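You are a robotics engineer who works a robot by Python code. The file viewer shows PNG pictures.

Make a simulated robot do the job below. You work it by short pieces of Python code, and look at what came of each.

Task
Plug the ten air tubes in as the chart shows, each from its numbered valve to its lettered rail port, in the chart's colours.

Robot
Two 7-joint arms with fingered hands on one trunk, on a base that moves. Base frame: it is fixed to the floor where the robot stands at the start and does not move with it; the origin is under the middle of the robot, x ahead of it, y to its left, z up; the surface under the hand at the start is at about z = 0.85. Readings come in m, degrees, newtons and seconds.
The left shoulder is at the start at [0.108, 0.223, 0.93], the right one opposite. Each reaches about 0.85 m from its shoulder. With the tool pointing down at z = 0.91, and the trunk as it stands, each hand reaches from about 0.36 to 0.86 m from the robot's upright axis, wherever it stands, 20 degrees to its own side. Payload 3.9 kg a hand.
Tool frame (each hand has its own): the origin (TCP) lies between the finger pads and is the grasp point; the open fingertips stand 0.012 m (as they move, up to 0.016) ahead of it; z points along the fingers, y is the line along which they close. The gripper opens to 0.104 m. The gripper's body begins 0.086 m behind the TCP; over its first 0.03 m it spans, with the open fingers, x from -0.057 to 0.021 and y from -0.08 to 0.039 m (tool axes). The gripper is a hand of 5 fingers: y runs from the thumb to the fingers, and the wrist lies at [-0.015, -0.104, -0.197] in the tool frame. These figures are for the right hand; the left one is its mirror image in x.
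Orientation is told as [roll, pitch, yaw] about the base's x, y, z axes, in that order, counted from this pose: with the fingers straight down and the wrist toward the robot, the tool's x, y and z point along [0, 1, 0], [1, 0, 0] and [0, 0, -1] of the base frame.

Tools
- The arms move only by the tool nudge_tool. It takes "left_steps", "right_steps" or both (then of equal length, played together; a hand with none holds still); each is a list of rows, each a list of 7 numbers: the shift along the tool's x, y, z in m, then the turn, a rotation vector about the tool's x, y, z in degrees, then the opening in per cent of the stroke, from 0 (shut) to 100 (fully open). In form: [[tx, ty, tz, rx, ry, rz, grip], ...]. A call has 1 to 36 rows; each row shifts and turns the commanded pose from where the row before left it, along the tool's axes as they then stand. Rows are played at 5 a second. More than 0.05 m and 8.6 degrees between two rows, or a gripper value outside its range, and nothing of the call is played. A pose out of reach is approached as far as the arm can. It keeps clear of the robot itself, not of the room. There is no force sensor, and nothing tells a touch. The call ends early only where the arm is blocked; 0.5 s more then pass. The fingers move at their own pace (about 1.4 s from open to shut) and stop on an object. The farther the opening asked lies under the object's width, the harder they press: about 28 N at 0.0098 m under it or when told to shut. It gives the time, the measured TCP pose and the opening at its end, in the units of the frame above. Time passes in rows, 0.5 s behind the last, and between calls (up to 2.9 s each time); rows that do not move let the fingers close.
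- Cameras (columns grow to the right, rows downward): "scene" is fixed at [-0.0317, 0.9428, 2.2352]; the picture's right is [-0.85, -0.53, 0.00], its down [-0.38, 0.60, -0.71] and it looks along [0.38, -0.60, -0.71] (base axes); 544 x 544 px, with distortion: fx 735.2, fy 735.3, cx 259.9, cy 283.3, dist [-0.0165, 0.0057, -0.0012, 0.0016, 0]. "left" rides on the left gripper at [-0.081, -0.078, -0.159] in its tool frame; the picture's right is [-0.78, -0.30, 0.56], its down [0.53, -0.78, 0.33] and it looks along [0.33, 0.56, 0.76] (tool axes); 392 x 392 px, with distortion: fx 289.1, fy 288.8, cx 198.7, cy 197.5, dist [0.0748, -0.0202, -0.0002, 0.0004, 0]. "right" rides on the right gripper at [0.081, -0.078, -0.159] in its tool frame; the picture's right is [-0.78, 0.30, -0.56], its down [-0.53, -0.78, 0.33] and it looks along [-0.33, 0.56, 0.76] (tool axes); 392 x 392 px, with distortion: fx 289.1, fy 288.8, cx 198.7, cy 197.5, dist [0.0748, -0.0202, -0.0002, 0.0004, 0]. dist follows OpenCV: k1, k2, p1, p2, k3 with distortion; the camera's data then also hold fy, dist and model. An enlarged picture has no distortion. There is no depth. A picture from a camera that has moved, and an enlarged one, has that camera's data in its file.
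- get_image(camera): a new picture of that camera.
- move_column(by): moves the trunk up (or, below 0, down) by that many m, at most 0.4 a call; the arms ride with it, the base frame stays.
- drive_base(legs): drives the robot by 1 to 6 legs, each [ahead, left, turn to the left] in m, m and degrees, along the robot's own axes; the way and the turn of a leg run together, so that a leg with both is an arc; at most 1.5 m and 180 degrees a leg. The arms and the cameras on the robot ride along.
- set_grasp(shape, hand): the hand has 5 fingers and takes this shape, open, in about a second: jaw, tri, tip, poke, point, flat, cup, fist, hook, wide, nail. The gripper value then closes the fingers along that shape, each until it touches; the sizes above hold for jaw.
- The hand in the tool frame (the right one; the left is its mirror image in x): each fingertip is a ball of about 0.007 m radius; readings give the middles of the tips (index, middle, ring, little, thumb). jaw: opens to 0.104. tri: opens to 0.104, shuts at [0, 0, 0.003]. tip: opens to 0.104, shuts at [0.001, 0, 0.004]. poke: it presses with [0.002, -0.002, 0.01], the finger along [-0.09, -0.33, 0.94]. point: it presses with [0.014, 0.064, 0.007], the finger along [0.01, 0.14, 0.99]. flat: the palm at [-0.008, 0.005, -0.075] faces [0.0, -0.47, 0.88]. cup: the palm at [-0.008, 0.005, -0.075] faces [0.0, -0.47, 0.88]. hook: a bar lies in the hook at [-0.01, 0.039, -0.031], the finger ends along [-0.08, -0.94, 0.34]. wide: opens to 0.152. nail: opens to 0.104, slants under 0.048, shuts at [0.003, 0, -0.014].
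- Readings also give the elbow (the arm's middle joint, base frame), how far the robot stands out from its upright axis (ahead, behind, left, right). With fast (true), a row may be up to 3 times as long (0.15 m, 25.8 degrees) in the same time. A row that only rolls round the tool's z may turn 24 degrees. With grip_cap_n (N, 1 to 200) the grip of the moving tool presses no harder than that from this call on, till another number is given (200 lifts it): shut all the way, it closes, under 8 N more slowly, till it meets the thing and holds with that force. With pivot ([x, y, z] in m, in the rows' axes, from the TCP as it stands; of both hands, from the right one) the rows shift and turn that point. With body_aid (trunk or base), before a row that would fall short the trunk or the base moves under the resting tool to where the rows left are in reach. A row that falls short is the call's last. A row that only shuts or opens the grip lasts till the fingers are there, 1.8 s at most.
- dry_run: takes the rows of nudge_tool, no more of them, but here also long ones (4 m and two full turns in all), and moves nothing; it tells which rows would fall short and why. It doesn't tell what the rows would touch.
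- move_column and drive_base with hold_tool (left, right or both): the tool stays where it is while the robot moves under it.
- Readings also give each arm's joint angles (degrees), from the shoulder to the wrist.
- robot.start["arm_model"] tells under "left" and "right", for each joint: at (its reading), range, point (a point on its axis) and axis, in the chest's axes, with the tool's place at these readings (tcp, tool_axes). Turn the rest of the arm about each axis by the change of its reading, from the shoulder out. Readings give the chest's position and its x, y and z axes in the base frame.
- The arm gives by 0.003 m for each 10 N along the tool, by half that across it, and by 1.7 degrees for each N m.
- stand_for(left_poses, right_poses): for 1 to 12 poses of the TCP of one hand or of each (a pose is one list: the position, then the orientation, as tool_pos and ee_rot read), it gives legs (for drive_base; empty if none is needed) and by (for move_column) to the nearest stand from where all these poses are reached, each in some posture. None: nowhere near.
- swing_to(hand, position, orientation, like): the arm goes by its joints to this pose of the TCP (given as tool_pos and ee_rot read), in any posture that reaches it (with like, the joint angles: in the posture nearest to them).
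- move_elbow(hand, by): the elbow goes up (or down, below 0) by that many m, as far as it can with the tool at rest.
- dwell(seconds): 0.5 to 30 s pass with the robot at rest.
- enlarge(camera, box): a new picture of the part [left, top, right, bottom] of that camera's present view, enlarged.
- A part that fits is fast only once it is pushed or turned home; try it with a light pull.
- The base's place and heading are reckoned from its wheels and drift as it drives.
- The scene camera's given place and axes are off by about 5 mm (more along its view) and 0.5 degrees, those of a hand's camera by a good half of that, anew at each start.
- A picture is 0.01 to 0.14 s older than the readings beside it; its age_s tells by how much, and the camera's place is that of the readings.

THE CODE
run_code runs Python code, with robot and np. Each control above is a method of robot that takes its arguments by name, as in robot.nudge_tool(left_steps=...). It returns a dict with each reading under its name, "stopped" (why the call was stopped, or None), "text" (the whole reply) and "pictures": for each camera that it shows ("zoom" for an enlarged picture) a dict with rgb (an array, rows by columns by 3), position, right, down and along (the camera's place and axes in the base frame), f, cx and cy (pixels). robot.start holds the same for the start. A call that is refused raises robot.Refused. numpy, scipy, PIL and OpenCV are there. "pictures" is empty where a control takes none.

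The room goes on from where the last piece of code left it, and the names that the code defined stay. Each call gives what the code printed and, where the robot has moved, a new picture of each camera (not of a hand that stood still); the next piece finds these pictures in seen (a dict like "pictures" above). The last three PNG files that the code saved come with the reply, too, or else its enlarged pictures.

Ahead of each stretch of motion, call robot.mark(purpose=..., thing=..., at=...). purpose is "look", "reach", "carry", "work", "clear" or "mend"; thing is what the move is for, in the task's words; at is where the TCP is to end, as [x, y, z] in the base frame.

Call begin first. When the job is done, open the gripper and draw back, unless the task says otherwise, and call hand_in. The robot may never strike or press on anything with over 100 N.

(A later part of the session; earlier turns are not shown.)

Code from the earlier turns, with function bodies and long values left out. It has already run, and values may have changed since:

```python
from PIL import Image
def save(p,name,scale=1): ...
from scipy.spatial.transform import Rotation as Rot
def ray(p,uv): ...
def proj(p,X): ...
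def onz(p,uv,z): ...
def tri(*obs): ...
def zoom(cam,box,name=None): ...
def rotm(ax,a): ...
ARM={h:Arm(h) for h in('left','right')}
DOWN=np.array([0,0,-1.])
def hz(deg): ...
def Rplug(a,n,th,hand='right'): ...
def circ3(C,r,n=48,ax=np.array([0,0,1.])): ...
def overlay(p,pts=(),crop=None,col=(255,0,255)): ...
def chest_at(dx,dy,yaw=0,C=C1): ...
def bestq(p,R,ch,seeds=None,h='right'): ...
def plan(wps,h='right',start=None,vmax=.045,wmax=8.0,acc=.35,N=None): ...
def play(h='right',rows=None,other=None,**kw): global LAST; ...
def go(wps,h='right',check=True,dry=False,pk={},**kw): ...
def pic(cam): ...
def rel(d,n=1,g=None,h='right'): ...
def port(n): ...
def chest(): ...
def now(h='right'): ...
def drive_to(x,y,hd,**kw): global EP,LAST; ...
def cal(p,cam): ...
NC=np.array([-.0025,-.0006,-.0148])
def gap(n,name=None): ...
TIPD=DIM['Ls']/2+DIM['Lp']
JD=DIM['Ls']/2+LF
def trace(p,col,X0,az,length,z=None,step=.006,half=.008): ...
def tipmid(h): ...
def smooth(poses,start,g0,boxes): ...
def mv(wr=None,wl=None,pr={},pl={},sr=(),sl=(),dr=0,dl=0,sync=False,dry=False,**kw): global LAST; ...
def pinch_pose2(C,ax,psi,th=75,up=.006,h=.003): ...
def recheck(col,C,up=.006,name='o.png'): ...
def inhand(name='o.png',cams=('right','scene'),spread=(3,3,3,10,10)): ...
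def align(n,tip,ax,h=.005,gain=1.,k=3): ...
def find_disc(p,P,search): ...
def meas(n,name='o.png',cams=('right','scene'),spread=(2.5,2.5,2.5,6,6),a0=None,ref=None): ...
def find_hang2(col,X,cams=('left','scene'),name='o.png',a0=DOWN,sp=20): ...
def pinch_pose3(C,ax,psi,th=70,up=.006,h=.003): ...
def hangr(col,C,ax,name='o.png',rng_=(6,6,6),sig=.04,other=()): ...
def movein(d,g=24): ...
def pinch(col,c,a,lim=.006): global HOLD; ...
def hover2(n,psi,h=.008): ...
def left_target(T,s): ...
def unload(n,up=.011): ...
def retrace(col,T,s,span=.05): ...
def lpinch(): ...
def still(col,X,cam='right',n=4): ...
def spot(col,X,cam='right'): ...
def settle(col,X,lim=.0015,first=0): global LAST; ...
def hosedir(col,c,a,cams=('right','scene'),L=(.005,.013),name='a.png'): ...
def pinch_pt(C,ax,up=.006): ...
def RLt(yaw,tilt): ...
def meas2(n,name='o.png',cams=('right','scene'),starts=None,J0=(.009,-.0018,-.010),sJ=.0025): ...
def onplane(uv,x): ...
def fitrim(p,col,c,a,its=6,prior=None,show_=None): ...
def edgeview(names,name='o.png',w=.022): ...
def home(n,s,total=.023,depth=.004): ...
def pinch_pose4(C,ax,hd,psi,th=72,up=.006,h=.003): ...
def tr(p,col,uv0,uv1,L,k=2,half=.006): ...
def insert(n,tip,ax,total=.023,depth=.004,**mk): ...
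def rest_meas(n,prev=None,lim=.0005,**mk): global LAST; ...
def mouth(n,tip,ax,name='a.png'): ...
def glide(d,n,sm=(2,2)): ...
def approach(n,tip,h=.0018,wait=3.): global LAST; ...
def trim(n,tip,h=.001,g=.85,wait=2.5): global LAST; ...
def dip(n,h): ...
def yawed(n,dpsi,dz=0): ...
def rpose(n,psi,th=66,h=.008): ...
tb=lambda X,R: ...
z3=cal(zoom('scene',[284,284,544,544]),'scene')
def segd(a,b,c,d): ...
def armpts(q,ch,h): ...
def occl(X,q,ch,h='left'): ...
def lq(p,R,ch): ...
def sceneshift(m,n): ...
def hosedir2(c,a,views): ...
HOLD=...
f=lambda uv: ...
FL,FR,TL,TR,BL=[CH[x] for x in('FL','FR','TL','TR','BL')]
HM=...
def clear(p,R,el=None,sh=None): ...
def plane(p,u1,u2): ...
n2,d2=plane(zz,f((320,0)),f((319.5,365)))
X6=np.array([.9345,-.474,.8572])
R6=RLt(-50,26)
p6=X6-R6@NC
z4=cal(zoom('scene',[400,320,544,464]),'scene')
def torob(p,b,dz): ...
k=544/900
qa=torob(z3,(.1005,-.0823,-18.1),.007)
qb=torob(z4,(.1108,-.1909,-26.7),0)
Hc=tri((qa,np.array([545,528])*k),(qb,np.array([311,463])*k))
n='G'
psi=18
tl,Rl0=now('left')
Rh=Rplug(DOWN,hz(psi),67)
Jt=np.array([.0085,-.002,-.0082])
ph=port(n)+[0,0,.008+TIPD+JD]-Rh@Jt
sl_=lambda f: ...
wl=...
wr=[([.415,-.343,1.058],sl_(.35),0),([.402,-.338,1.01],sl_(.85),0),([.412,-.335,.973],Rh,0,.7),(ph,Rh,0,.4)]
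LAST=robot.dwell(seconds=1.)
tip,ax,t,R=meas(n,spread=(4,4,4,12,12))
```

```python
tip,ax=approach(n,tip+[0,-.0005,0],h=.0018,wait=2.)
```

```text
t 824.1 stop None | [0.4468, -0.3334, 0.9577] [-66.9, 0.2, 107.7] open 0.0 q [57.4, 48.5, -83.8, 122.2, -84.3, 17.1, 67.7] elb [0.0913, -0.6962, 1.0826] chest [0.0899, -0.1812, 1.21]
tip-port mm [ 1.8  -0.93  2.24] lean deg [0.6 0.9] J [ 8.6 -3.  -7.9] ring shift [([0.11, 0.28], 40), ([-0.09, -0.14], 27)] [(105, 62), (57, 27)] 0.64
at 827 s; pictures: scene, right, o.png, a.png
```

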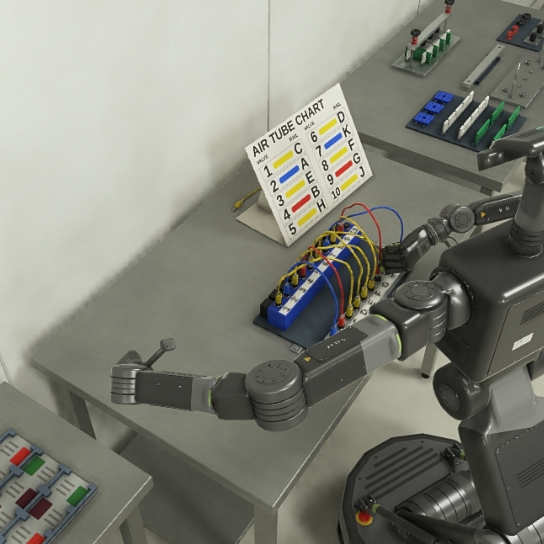

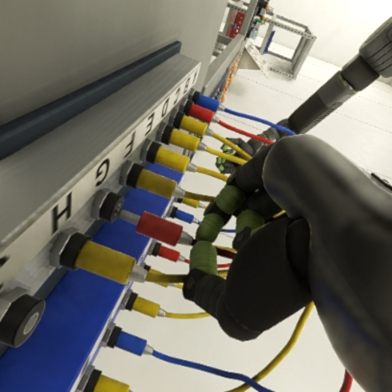

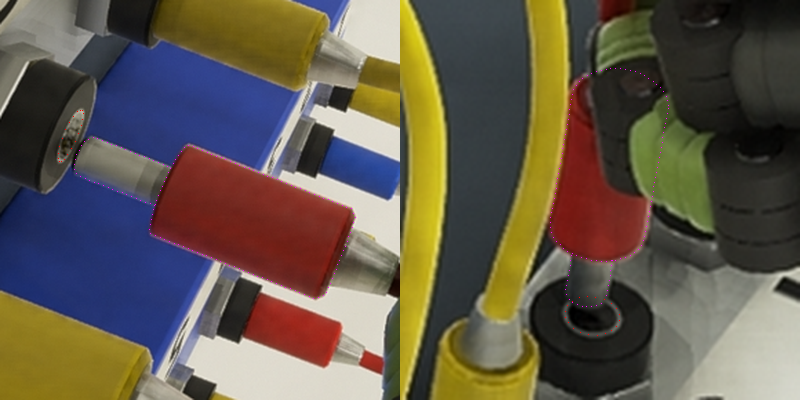

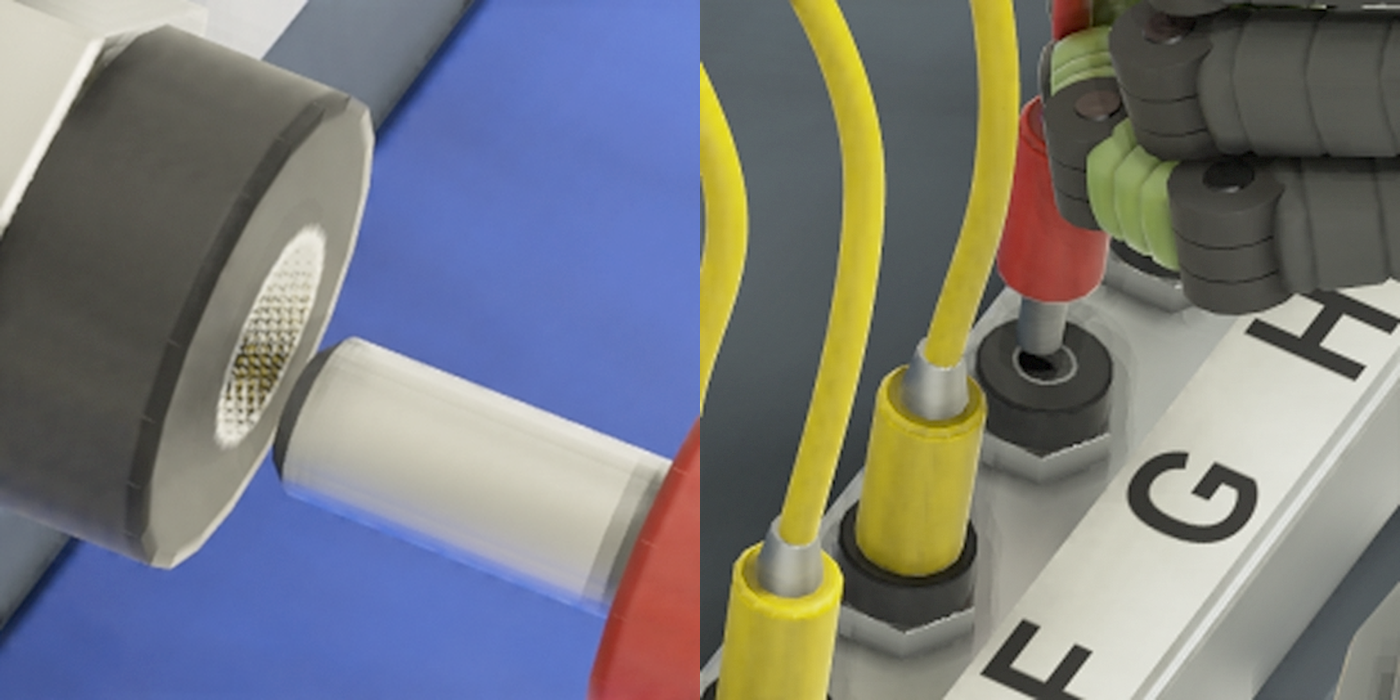

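```python
LAST=robot.dwell(seconds=.6)
tip1,ax1,t,R=meas(n,spread=(2,2,2,4,4))
if np.linalg.norm(tip1-tip)<.0007: tip,ax=trim(n,(tip+tip1)/2,h=.0014,g=.8,wait=2.)
else: tip0=tip;tip=tip1
```

```text
tip-port mm [ 2.18 -1.03  2.26] lean deg [1.2 0.9] J [ 8.6 -3.  -8. ] ring shift [([0.08, 0.32], 39), ([-0.09, -0.13], 27)] [(106, 62), (55, 26)] 0.73
t 828.4 stop None | [0.4455, -0.3314, 0.9565] [-66.8, 0.2, 107.7] open 0.0 q [57.3, 48.5, -84.0, 122.3, -84.7, 16.9, 68.1] elb [0.0913, -0.6962, 1.0826] chest [0.0898, -0.1812, 1.21]
tip-port mm [ 1.21 -0.79  1.8 ] lean deg [-0. -0.] J [ 8.4 -3.1 -7.5] ring shift [(None, 22), ([-0.09, -0.13], 26)] [(106, 62), (53, 28)] 0.66
at 831 s; pictures: scene, o.png, a.png
```

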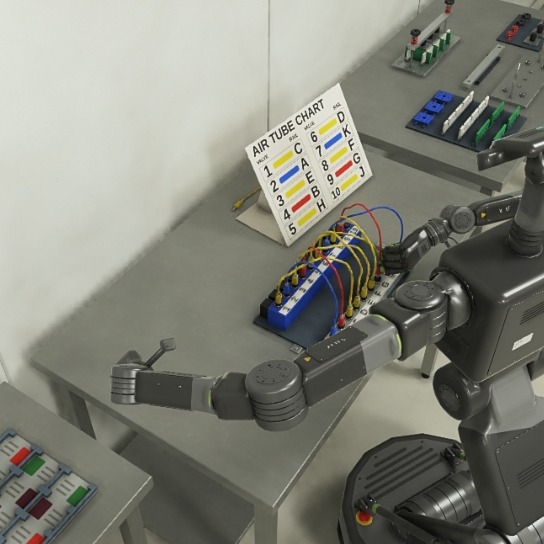

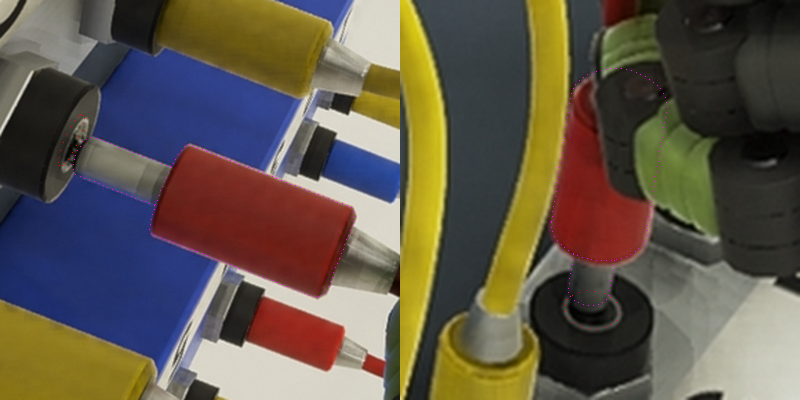

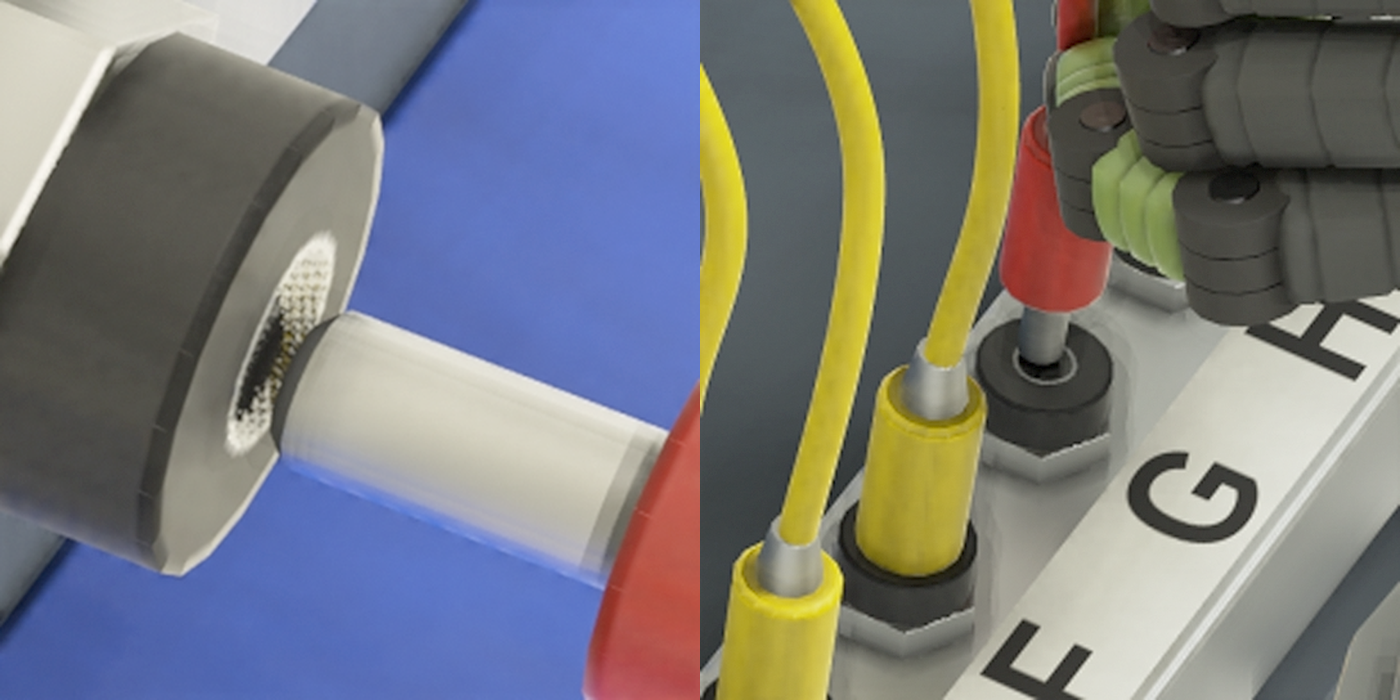

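```python
tip,ax=trim(n,port(n)+[.00095,-.0005,.0016],h=.0012,g=.9,wait=2.)
```

```text
t 831.6 stop None | [0.4436, -0.3319, 0.9558] [-66.8, 0.2, 107.7] open 0.0 q [57.1, 48.6, -84.2, 122.5, -85.1, 16.6, 68.3] elb [0.0924, -0.695, 1.0822] chest [0.0898, -0.1812, 1.21]
tip-port mm [-0.05  0.14 -0.49] lean deg [0.2 0. ] J [ 8.4 -3.2 -7.7] ring shift [(None, 20), ([-0.09, -0.13], 22)] [(105, 61), (57, 18)] 0.77
at 834 s; pictures: scene, o.png, a.png
```

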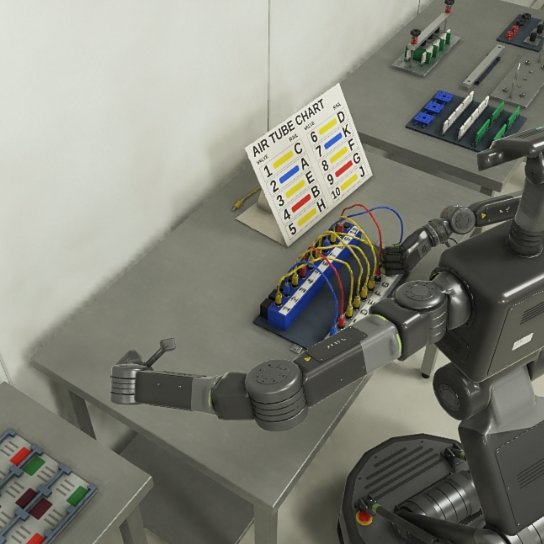

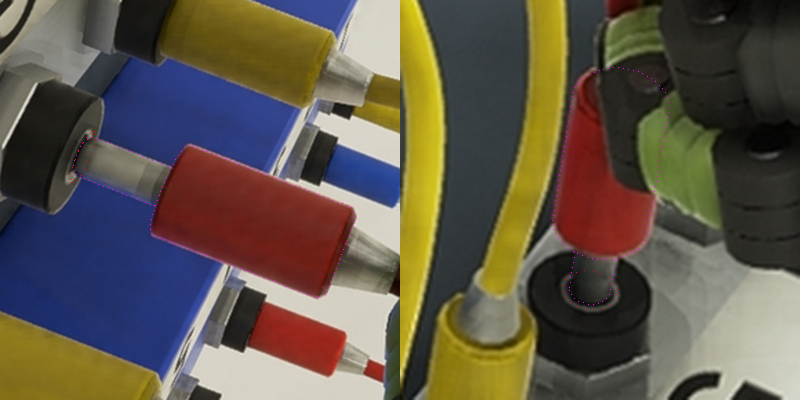

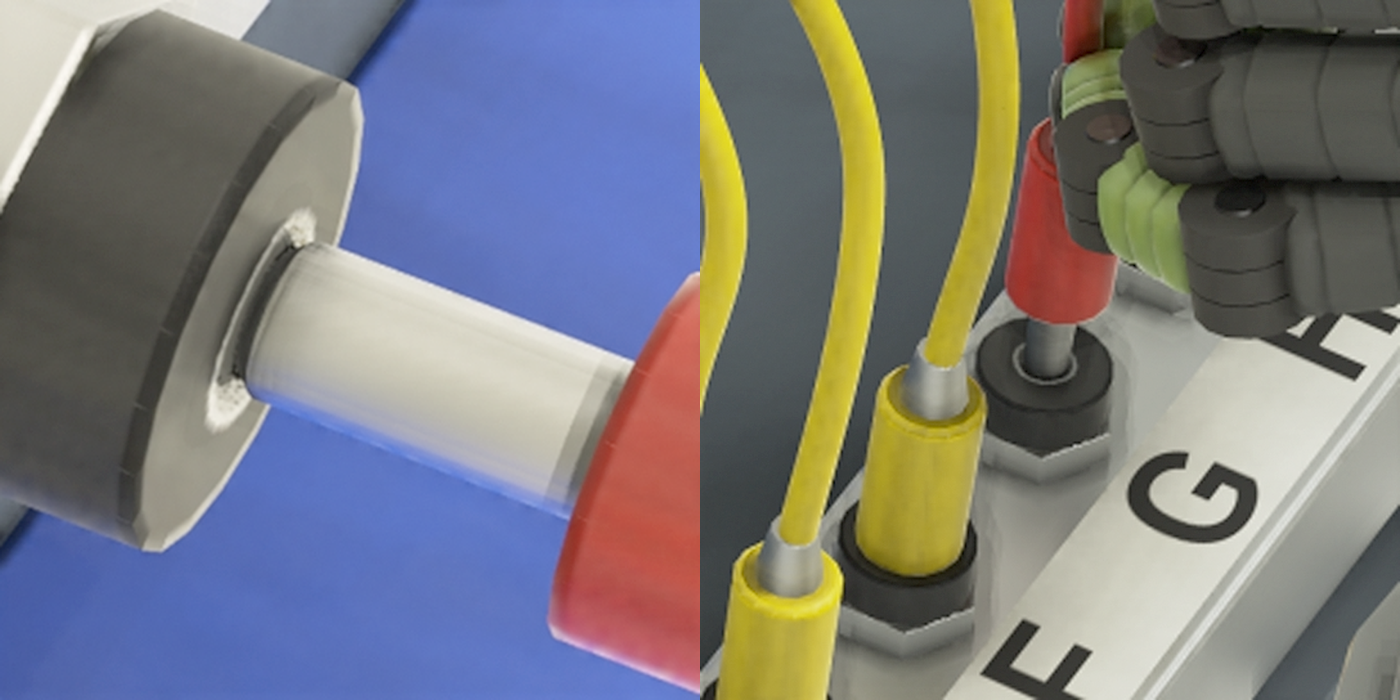

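```python
dip(n,-.0001)
```

```text
t 834.4 stop None | [0.4442, -0.3321, 0.9535] [-66.9, 0.2, 107.7] open 0.0 q [56.5, 48.6, -83.9, 122.1, -84.1, 16.7, 66.7] elb [0.091, -0.6959, 1.0818] chest [0.0898, -0.1812, 1.21]
at 834 s; pictures: scene, right, b.png
```

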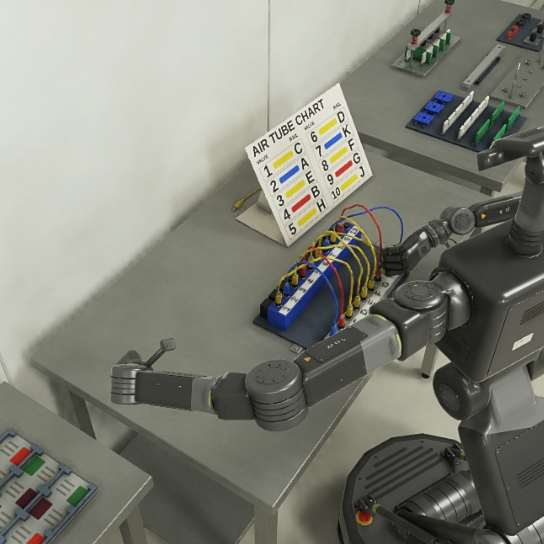

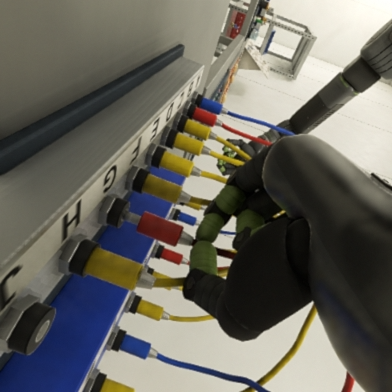

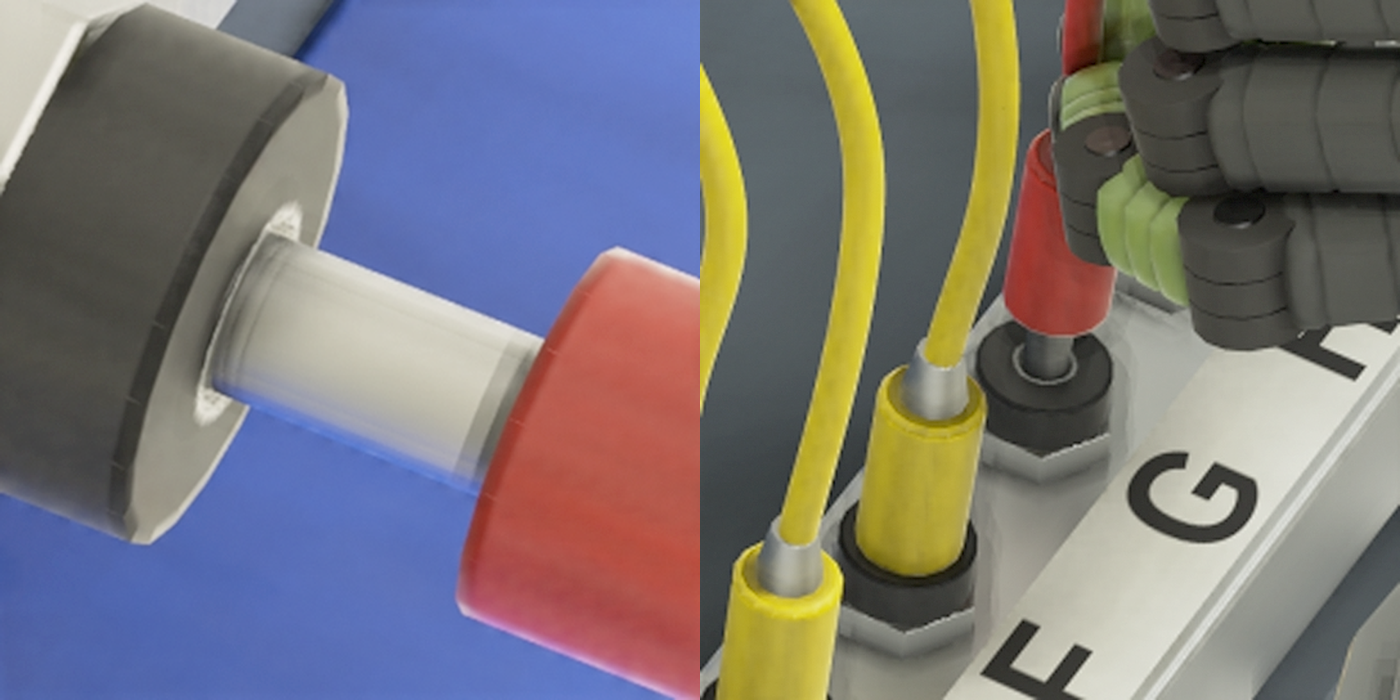

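```python
p1,R1=yawed(n,-14,-.003)
r=go([(p1,R1,0)],pk=dict(N=7));mouth(n,None,None,'b.png');Image.fromarray(zoom('right',[60,160,260,360])['rgb']).resize((800,800),Image.LANCZOS).save('a.png')
```

```text
t 836.2 stop None | [0.4452, -0.3327, 0.9506] [-66.9, -0.2, 93.9] open 0.0 q [36.9, 44.9, -67.3, 129.0, -138.2, 25.6, 113.3] elb [0.0594, -0.6606, 1.0158] chest [0.0894, -0.1809, 1.2102]
at 836 s; pictures: scene, right, b.png, a.png
```

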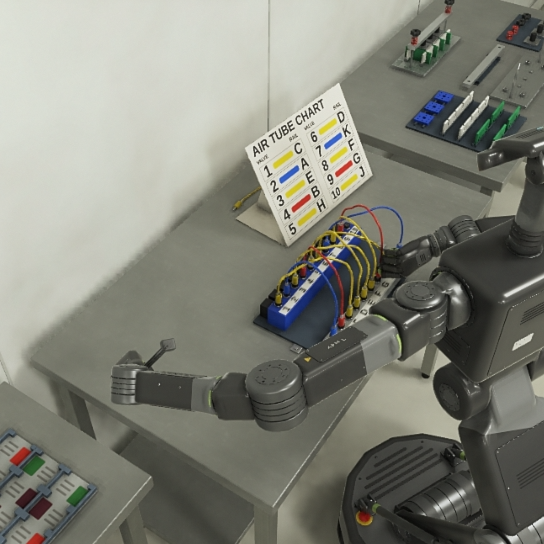

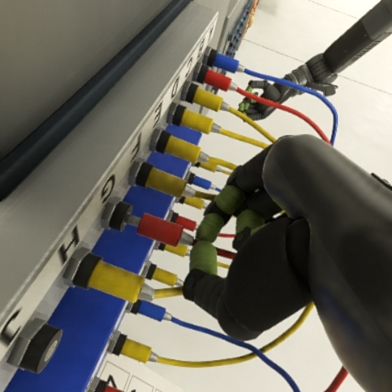

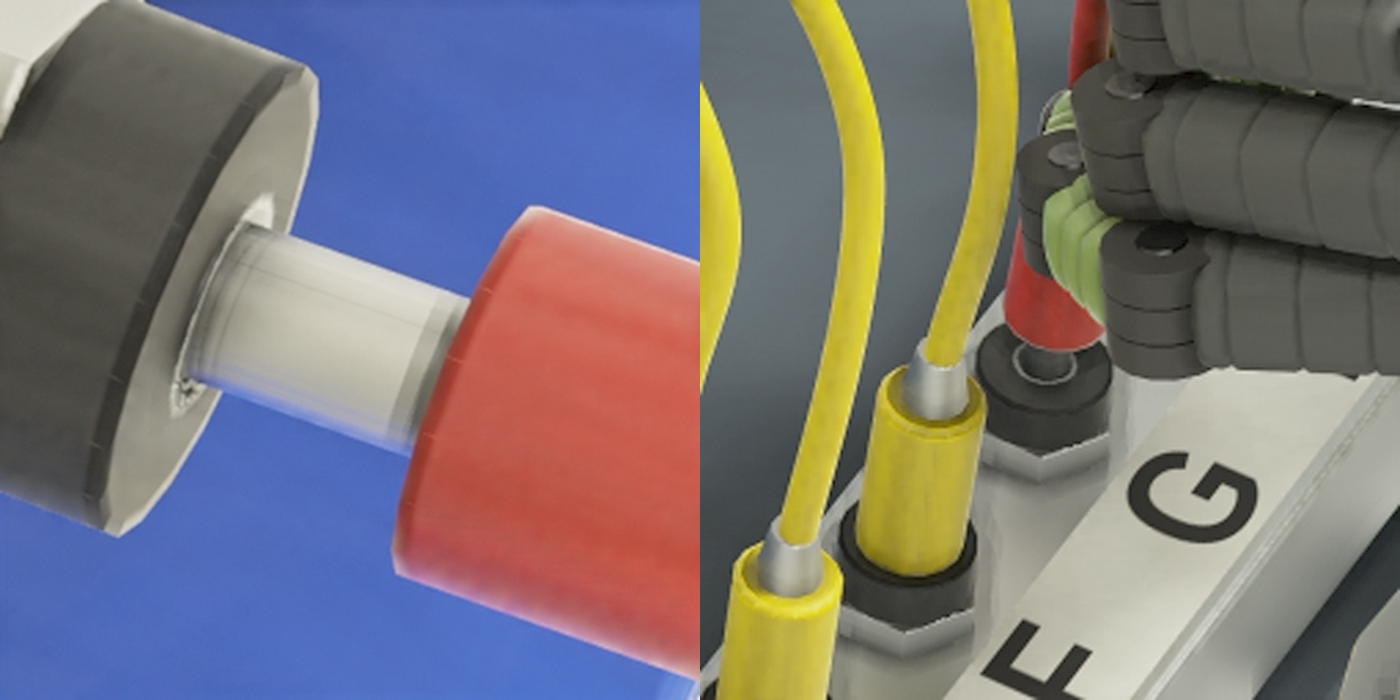

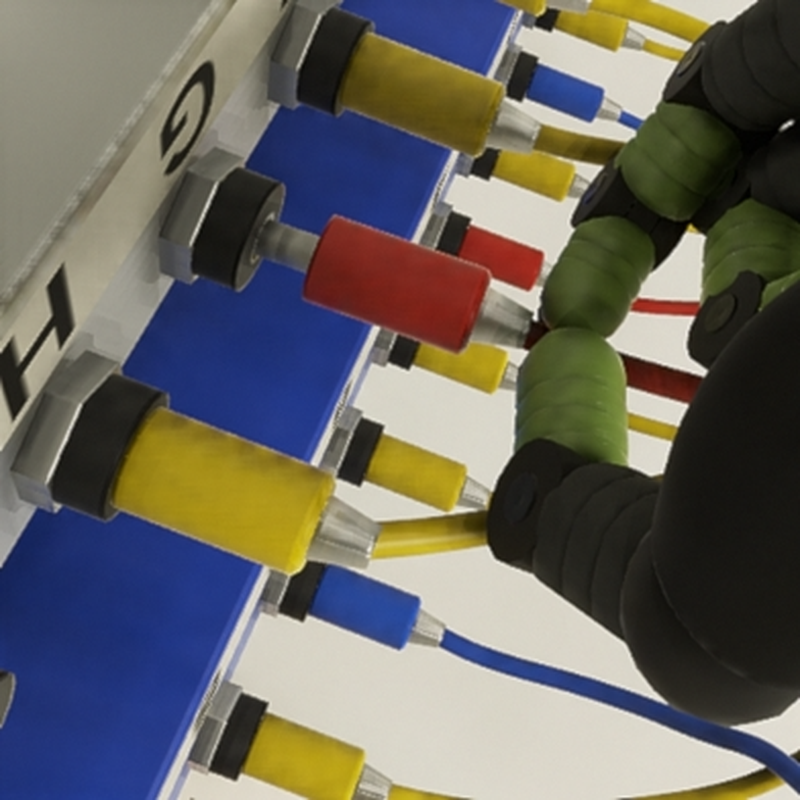

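```python
play('right',rel([0,0,-.017],6)+rel([0,0,0],1));gap(n,'b.png');unload(n,.010)
```

```text
t 837.8 stop None | [0.4446, -0.3323, 0.9419] [-67.4, -0.2, 94.0] open 0.0 q [35.8, 44.6, -67.9, 127.4, -138.4, 23.6, 111.6] elb [0.0578, -0.6592, 1.0136] chest [0.0881, -0.1803, 1.2103]
t 838.9 stop None | [0.4444, -0.3328, 0.941] [-66.9, -0.2, 93.9] open 0.0 q [36.8, 44.8, -68.3, 128.1, -138.8, 24.6, 113.2] elb [0.0579, -0.6606, 1.0145] chest [0.0885, -0.1798, 1.2082]
at 839 s; pictures: scene, right, b.png, a.png
```

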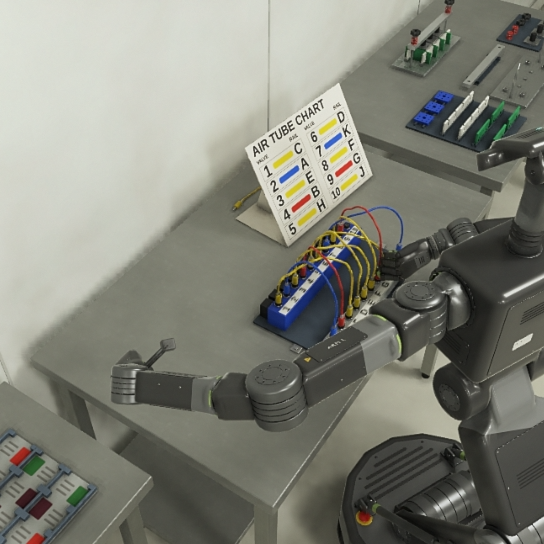

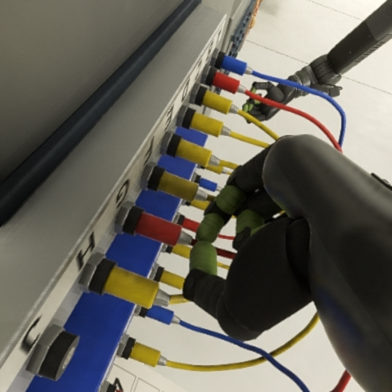

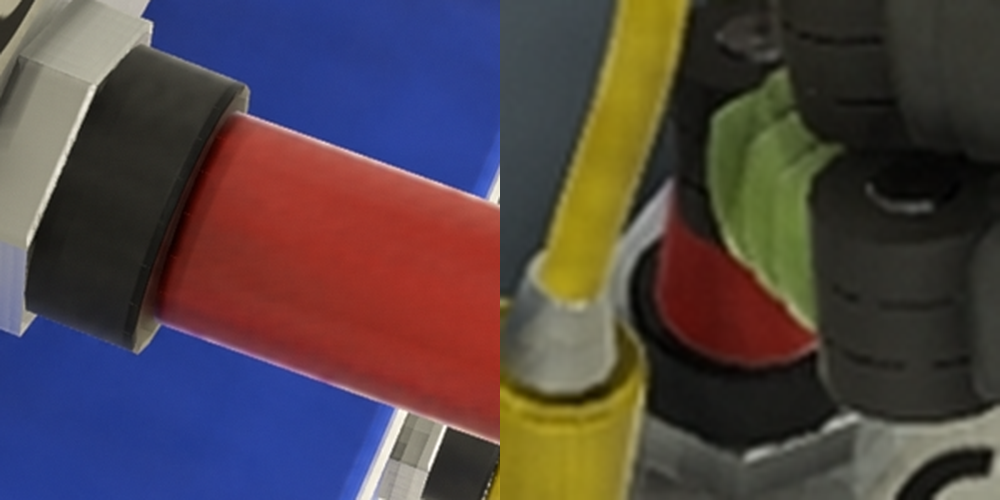

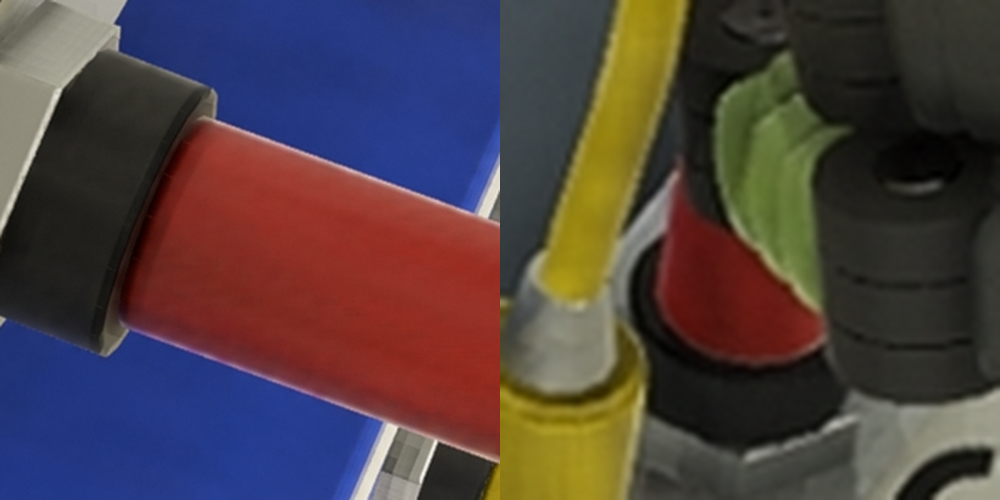

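```python
t,R=now();e=np.array([.372,-.355,.975])
robot.mark(purpose='clear',thing='red tube 9 at rail port G',at=[float(x) for x in e])
r=mv([(t-R[:,2]*.02+[0,0,.002],R,10,.4),(t-R[:,2]*.052+[0,0,.008],Rplug(DOWN,hz(12),67),18,.7),(e,Rplug(DOWN,hz(22),68),24)],pr=dict(vmax=.025))
gap('G','a.png')
zs=cal(zoom('scene',[315,190,415,290]),'scene');Image.fromarray(zs['rgb']).resize((900,900),Image.LANCZOS).save('b.png')
b0=LAST['robot x, y, heading'];b1=(.182,-.315,-58)
for f_ in(.25,.5,.75,1):
    x0,y0,h0=b0;d=rotm([0,0,1],-np.radians(h0))[:2,:2]@[b1[0]-x0,b1[1]-y0];a_=np.radians(b1[2]-h0);V=lambda a:np.array([[np.sin(a),np.cos(a)-1],[1-np.cos(a),np.sin(a)]])/a
    l=np.linalg.solve(V(a_),d);pb=np.array([x0,y0])+rotm([0,0,1],np.radians(h0))[:2,:2]@V(a_*f_)@(l*f_);M=rotm([0,0,1],a_*f_)
    T_=lambda X:M@(np.array(X)-[x0,y0,0])+[pb[0],pb[1],0]
    tl,Rl0=now('left');print(pb.round(3),'left',T_(tl).round(3),np.round(clear(T_(tl),M@Rl0,T_(LAST['left_elbow'])),3),'elbow',T_(LAST['left_elbow']).round(2),'right',T_(now()[0]).round(3),T_(LAST['right_elbow']).round(2))
```

```text
8 rows
t 841.3 stop None | [0.3709, -0.3571, 0.9777] [-68.1, 0.3, 112.1] open 0.0242 q [54.4, 62.9, -83.5, 131.8, -59.5, 19.5, 39.2] elb [0.0184, -0.7128, 1.1194] chest [0.0882, -0.1809, 1.2173]
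[ 0.135 -0.218] left [0.774 0.133 0.947] [0.487 1.    0.186 0.109] elbow [0.44 0.24 1.22] right [ 0.37  -0.417  0.979] [-0.03 -0.72  1.12]
[ 0.155 -0.248] left [0.836 0.013 0.947] [0.371 1.    0.116 0.109] elbow [0.52 0.16 1.22] right [ 0.361 -0.478  0.979] [-0.07 -0.73  1.12]
[ 0.171 -0.281] left [ 0.881 -0.115  0.947] [0.257 0.    0.064 0.109] elbow [0.59 0.08 1.22] right [ 0.344 -0.536  0.979] [-0.12 -0.72  1.12]
[ 0.182 -0.315] left [ 0.908 -0.247  0.947] [0.157 4.    0.031 0.109] elbow [ 0.65 -0.02  1.22] right [ 0.319 -0.592  0.979] [-0.17 -0.71  1.12]
at 841 s; pictures: scene, right, a.png, b.png
```

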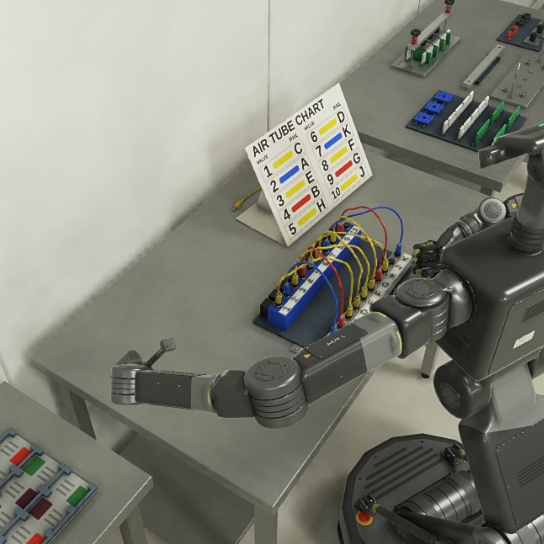

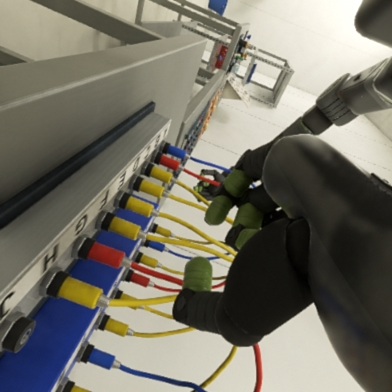

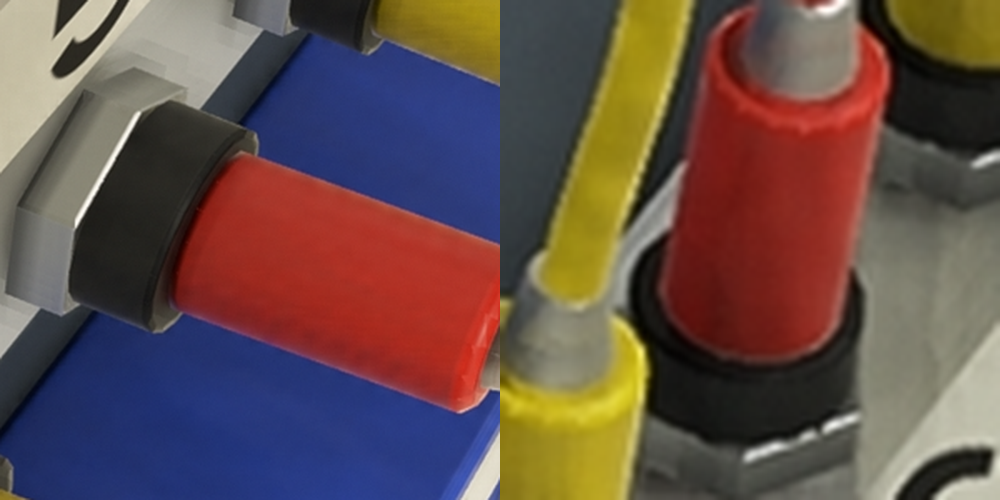

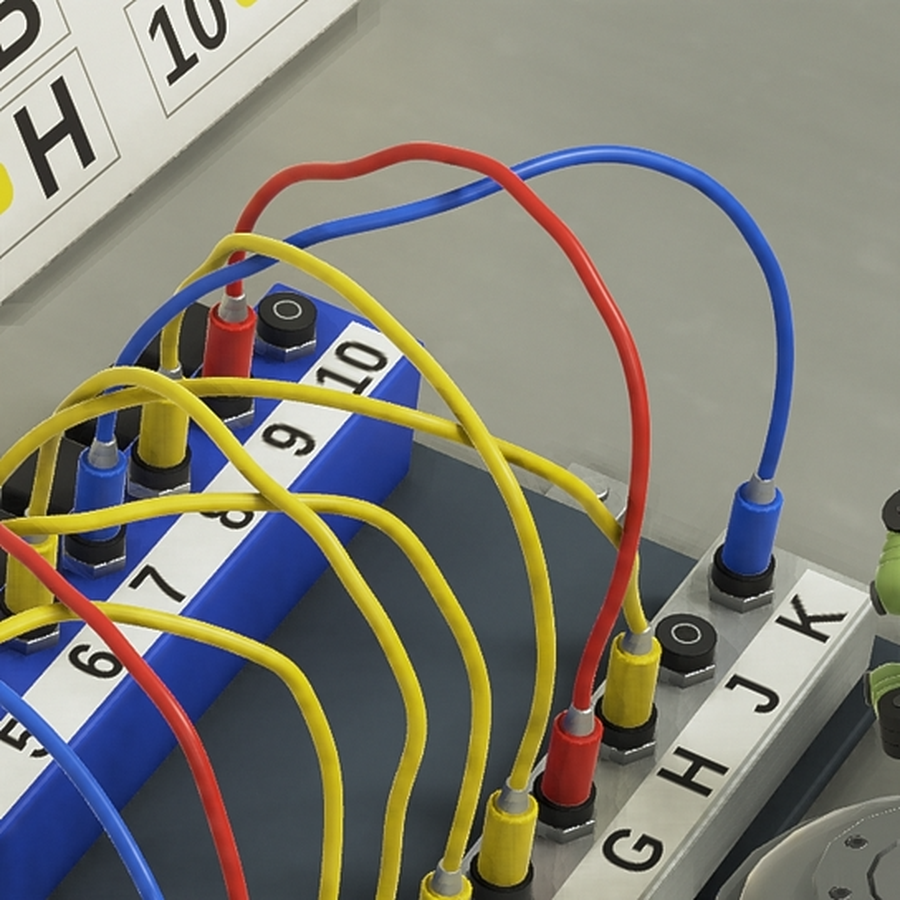

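```python
robot.mark(purpose='reach',thing='yellow tube behind the chart, for valve 10',at=[float(x) for x in p6])
drive_to(*b1)
print(LAST['text']);save(pic('left'),'o.png',2)
```

```text
None [0.1812, -0.3195, -58.8] epoch 4
t: 843.7
left_tool_pos: [0.912, -0.2621, 0.9472]
left_ee_rot: [-26.3, 0.2, -51.4]
left_opening: 0.0187
left_shape: nail
left_fingertips: [[-0.0031, 0.017, -0.0123], [0.0079, -0.003, -0.0481], [0.0253, -0.0067, -0.0551], [0.0374, -0.008, -0.0621], [-0.003, -0.0173, -0.015]]
left_joint angles: [79.7, 96.6, -101.9, 61.8, 149.5, -55.5, -43.1]
left_elbow: [0.6509, -0.0317, 1.2156]
right_tool_pos: [0.3165, -0.5953, 0.9779]
right_ee_rot: [-68.1, 0.2, 79.8]
right_opening: 0.0242
right_shape: nail
right_fingertips: [[0.0031, 0.0189, -0.0147], [-0.0078, -0.0049, -0.0476], [-0.0247, -0.0078, -0.0556], [-0.0358, -0.0083, -0.0611], [0.0041, -0.0189, -0.0144]]
right_joint angles: [54.4, 62.9, -83.5, 131.8, -59.5, 19.5, 39.3]
right_elbow: [-0.172, -0.7054, 1.1205]
trunk travel left (down, up): [-0.331, 0.06]
robot x, y, heading: [0.1812, -0.3195, -58.8]
stands out: [0.386, 0.348, 0.797, 0.568]
chest position: [0.1697, -0.295, 1.2168]
chest axes: [[0.516, -0.8565, -0.0144], [0.8566, 0.5161, -0.0014], [0.0086, -0.0116, 0.9999]]
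at 844 s; pictures: scene, right, left, o.png
```

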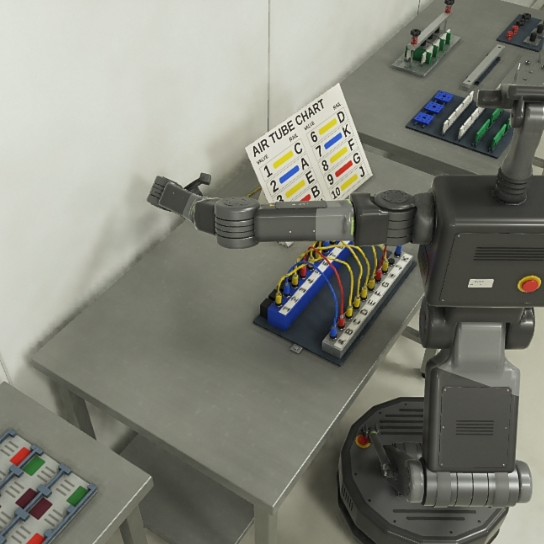

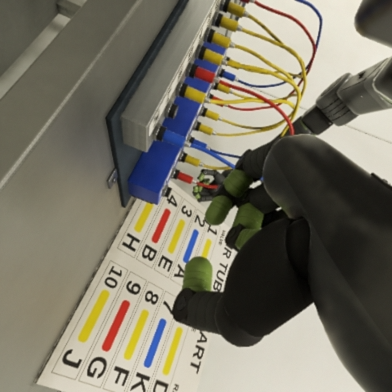

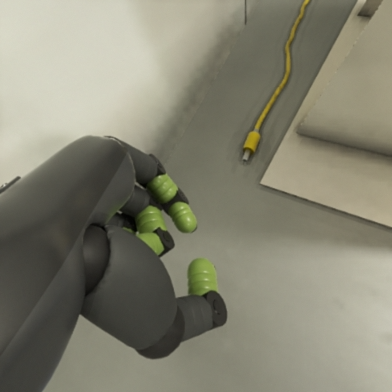

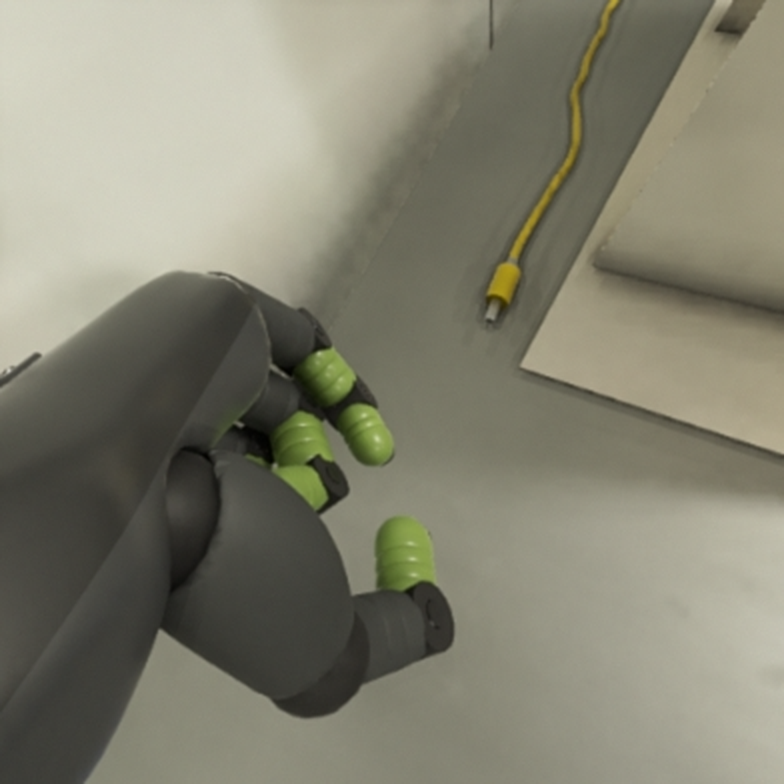

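```python
zl=cal(zoom('left',[222,0,392,200]),'left');print(zl['rgb'].shape);p=cal(pic('left'),'left')
z5=cal(zoom('left',[225,95,325,195]),'left');Image.fromarray(z5['rgb']).resize((800,800),Image.LANCZOS).save('o.png')
for nm,uv,z_ in(('bc',(521,367),.853),('sup',(595,264),.853),('tip',(489,320),.857),('fer',(513,259),.856)):print(nm,onz(p,(np.array(uv)+.5)/2-.5,z_).round(4))
fer=onz(p,(np.array((513,259))+.5)/2-.5,.855)
T6=trace(p,'y',fer[:2]+[0,-.005],-95,.3);print(T6[::3].round(4))
n3,d3=plane(p,np.array([491,2])/2,np.array([492,46])/2);print(n3,np.linalg.solve(np.array([n3,n2,[0,0,1]]),[d3,d2,.87]))
print('table edge',onz(p,np.array([490,50])/2,.85),onz(p,np.array([330,325])/2,.85))
# chart's top-left corner seen from the right camera and the fixed one
pr_=cal(pic('right'),'right');overlay(pr_,[proj(pr_,np.array([FL+(TL-FL)*s for s in np.linspace(0,1,40)]+[FR+(TR-FR)*s for s in np.linspace(0,1,40)]+[TL+(TR-TL)*s for s in np.linspace(0,1,40)]+[FL+(FR-FL)*s for s in np.linspace(0,1,40)]))]).resize((900,900),Image.LANCZOS).save('a.png')
```

```text
(392, 392, 3)
bc [ 0.9065 -0.3855  0.853 ]
sup [ 0.8849 -0.4682  0.853 ]
tip [ 0.9315 -0.4096  0.857 ]
fer [ 0.9315 -0.4594  0.856 ]
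[[ 0.9326 -0.4654  0.853 ]
 [ 0.9315 -0.4834  0.853 ]
 [ 0.9291 -0.5013  0.853 ]
 [ 0.9265 -0.5191  0.853 ]
 [ 0.9241 -0.5369  0.853 ]
 [ 0.9205 -0.5546  0.853 ]
 [ 0.9208 -0.5728  0.853 ]
 [ 0.9237 -0.5907  0.853 ]
 [ 0.9278 -0.6082  0.853 ]
 [ 0.9329 -0.6255  0.853 ]
 [ 0.9339 -0.6437  0.853 ]
 [ 0.934  -0.6618  0.853 ]
 [ 0.9346 -0.6798  0.853 ]
 [ 0.9338 -0.6978  0.853 ]
 [ 0.9322 -0.7158  0.853 ]
 [ 0.9336 -0.7338  0.853 ]
 [ 0.9321 -0.7518  0.853 ]]
[ 0.9533  0.3014 -0.02  ] [ 1.042  -0.7784  0.87  ]
table edge [ 1.0146 -0.6874  0.85  ] [ 1.0251 -0.3874  0.85  ]
at 844 s; pictures: o.png, a.png
```

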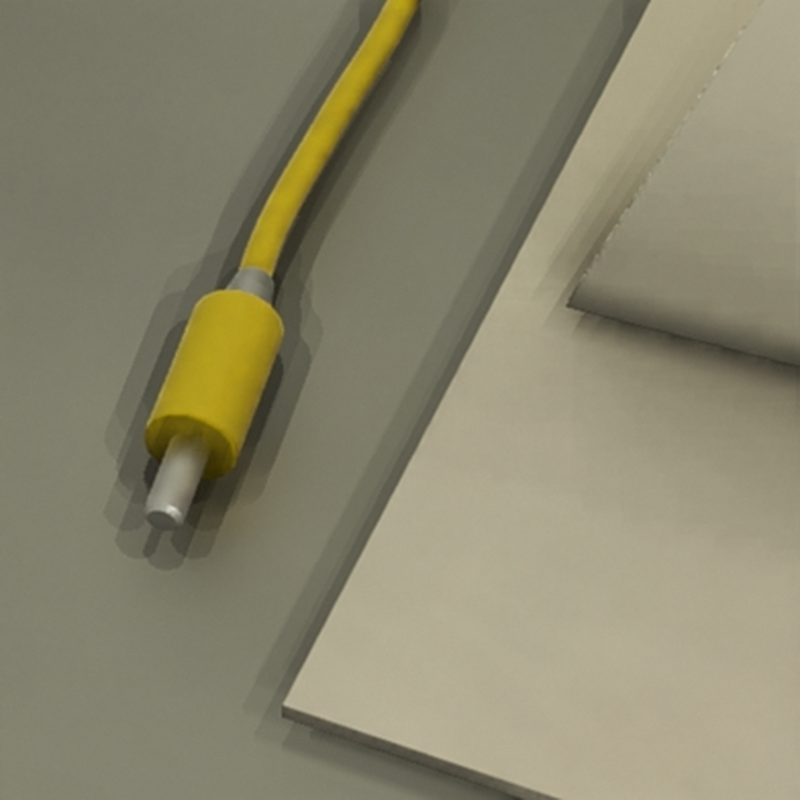

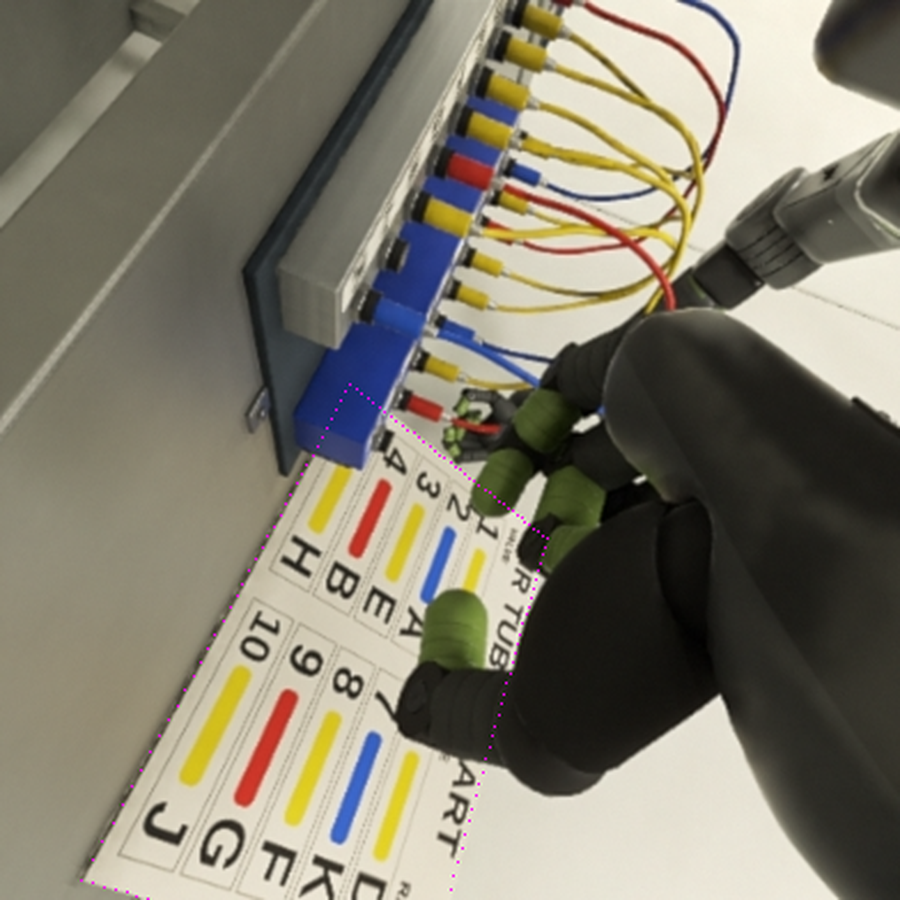

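```python
X6=np.array([.9316,-.479,.8574]);Rl=RLt(-50,26);p6=X6-Rl@NC
wl=[(p6+[.004,.13,.05],Rl,22),(p6+[.009,.06,.026],Rl,26,.7),(p6+[.002,.002,.02],Rl,26,.4)]
ps=plan(wl,'left',now('left'),vmax=.025);q=np.array(LAST['left_joint angles']);o=[]
for p_,R_,g_ in ps:
    q,e=ARM['left'].ik(p_,R_,chest(),q,it=30);el=ARM['left'].fk(q,chest())[2][3];o.append(np.round(clear(p_,R_,el),3).tolist())
print(o,q.round(),el)
robot.mark(purpose='reach',thing='yellow tube behind the chart, for valve 10',at=[float(x) for x in p6])
if min(x[0] for x in o)>.016:
    r=mv(None,wl,pl=dict(vmax=.025))
    p=cal(pic('left'),'left');zl=cal(zoom('left',[130,160,290,320]),'left');t,R=now('left');print(np.round(clear(t,R,np.array(LAST['left_elbow'])),3))
    overlay(zl,[proj(zl,T6),proj(zl,circ3(X6-[0,0,.003],.002,16))]).resize((800,800),Image.LANCZOS).save('o.png')
```

```text
[[0.147, 4.0, 0.024, 0.105], [0.144, 12.0, 0.02, 0.095], [0.124, 12.0, 0.015, 0.083], [0.103, 12.0, 0.011, 0.071], [0.082, 12.0, 0.008, 0.06], [0.062, 12.0, 0.005, 0.05], [0.045, 12.0, 0.003, 0.042], [0.032, 12.0, 0.002, 0.036], [0.023, 12.0, 0.002, 0.032], [0.018, 12.0, 0.002, 0.029], [0.018, 12.0, 0.004, 0.027], [0.019, 12.0, 0.005, 0.026], [0.018, 12.0, 0.007, 0.025], [0.018, 12.0, 0.009, 0.025]] [  74.   63. -107.   42.  159.  -41.  -39.] [ 0.7032 -0.1982  1.1632]
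14 rows
t 847.5 stop None | [0.9304, -0.4802, 0.8639] [-26.0, -0.1, -50.0] open 0.0254 q [61.9, 65.1, -82.4, 44.2, 140.5, -43.2, -32.1] elb [0.6992, -0.1846, 1.144] chest [0.1699, -0.2962, 1.2183]
[ 0.016 12.     0.009  0.028]
at 848 s; pictures: scene, left, o.png
```

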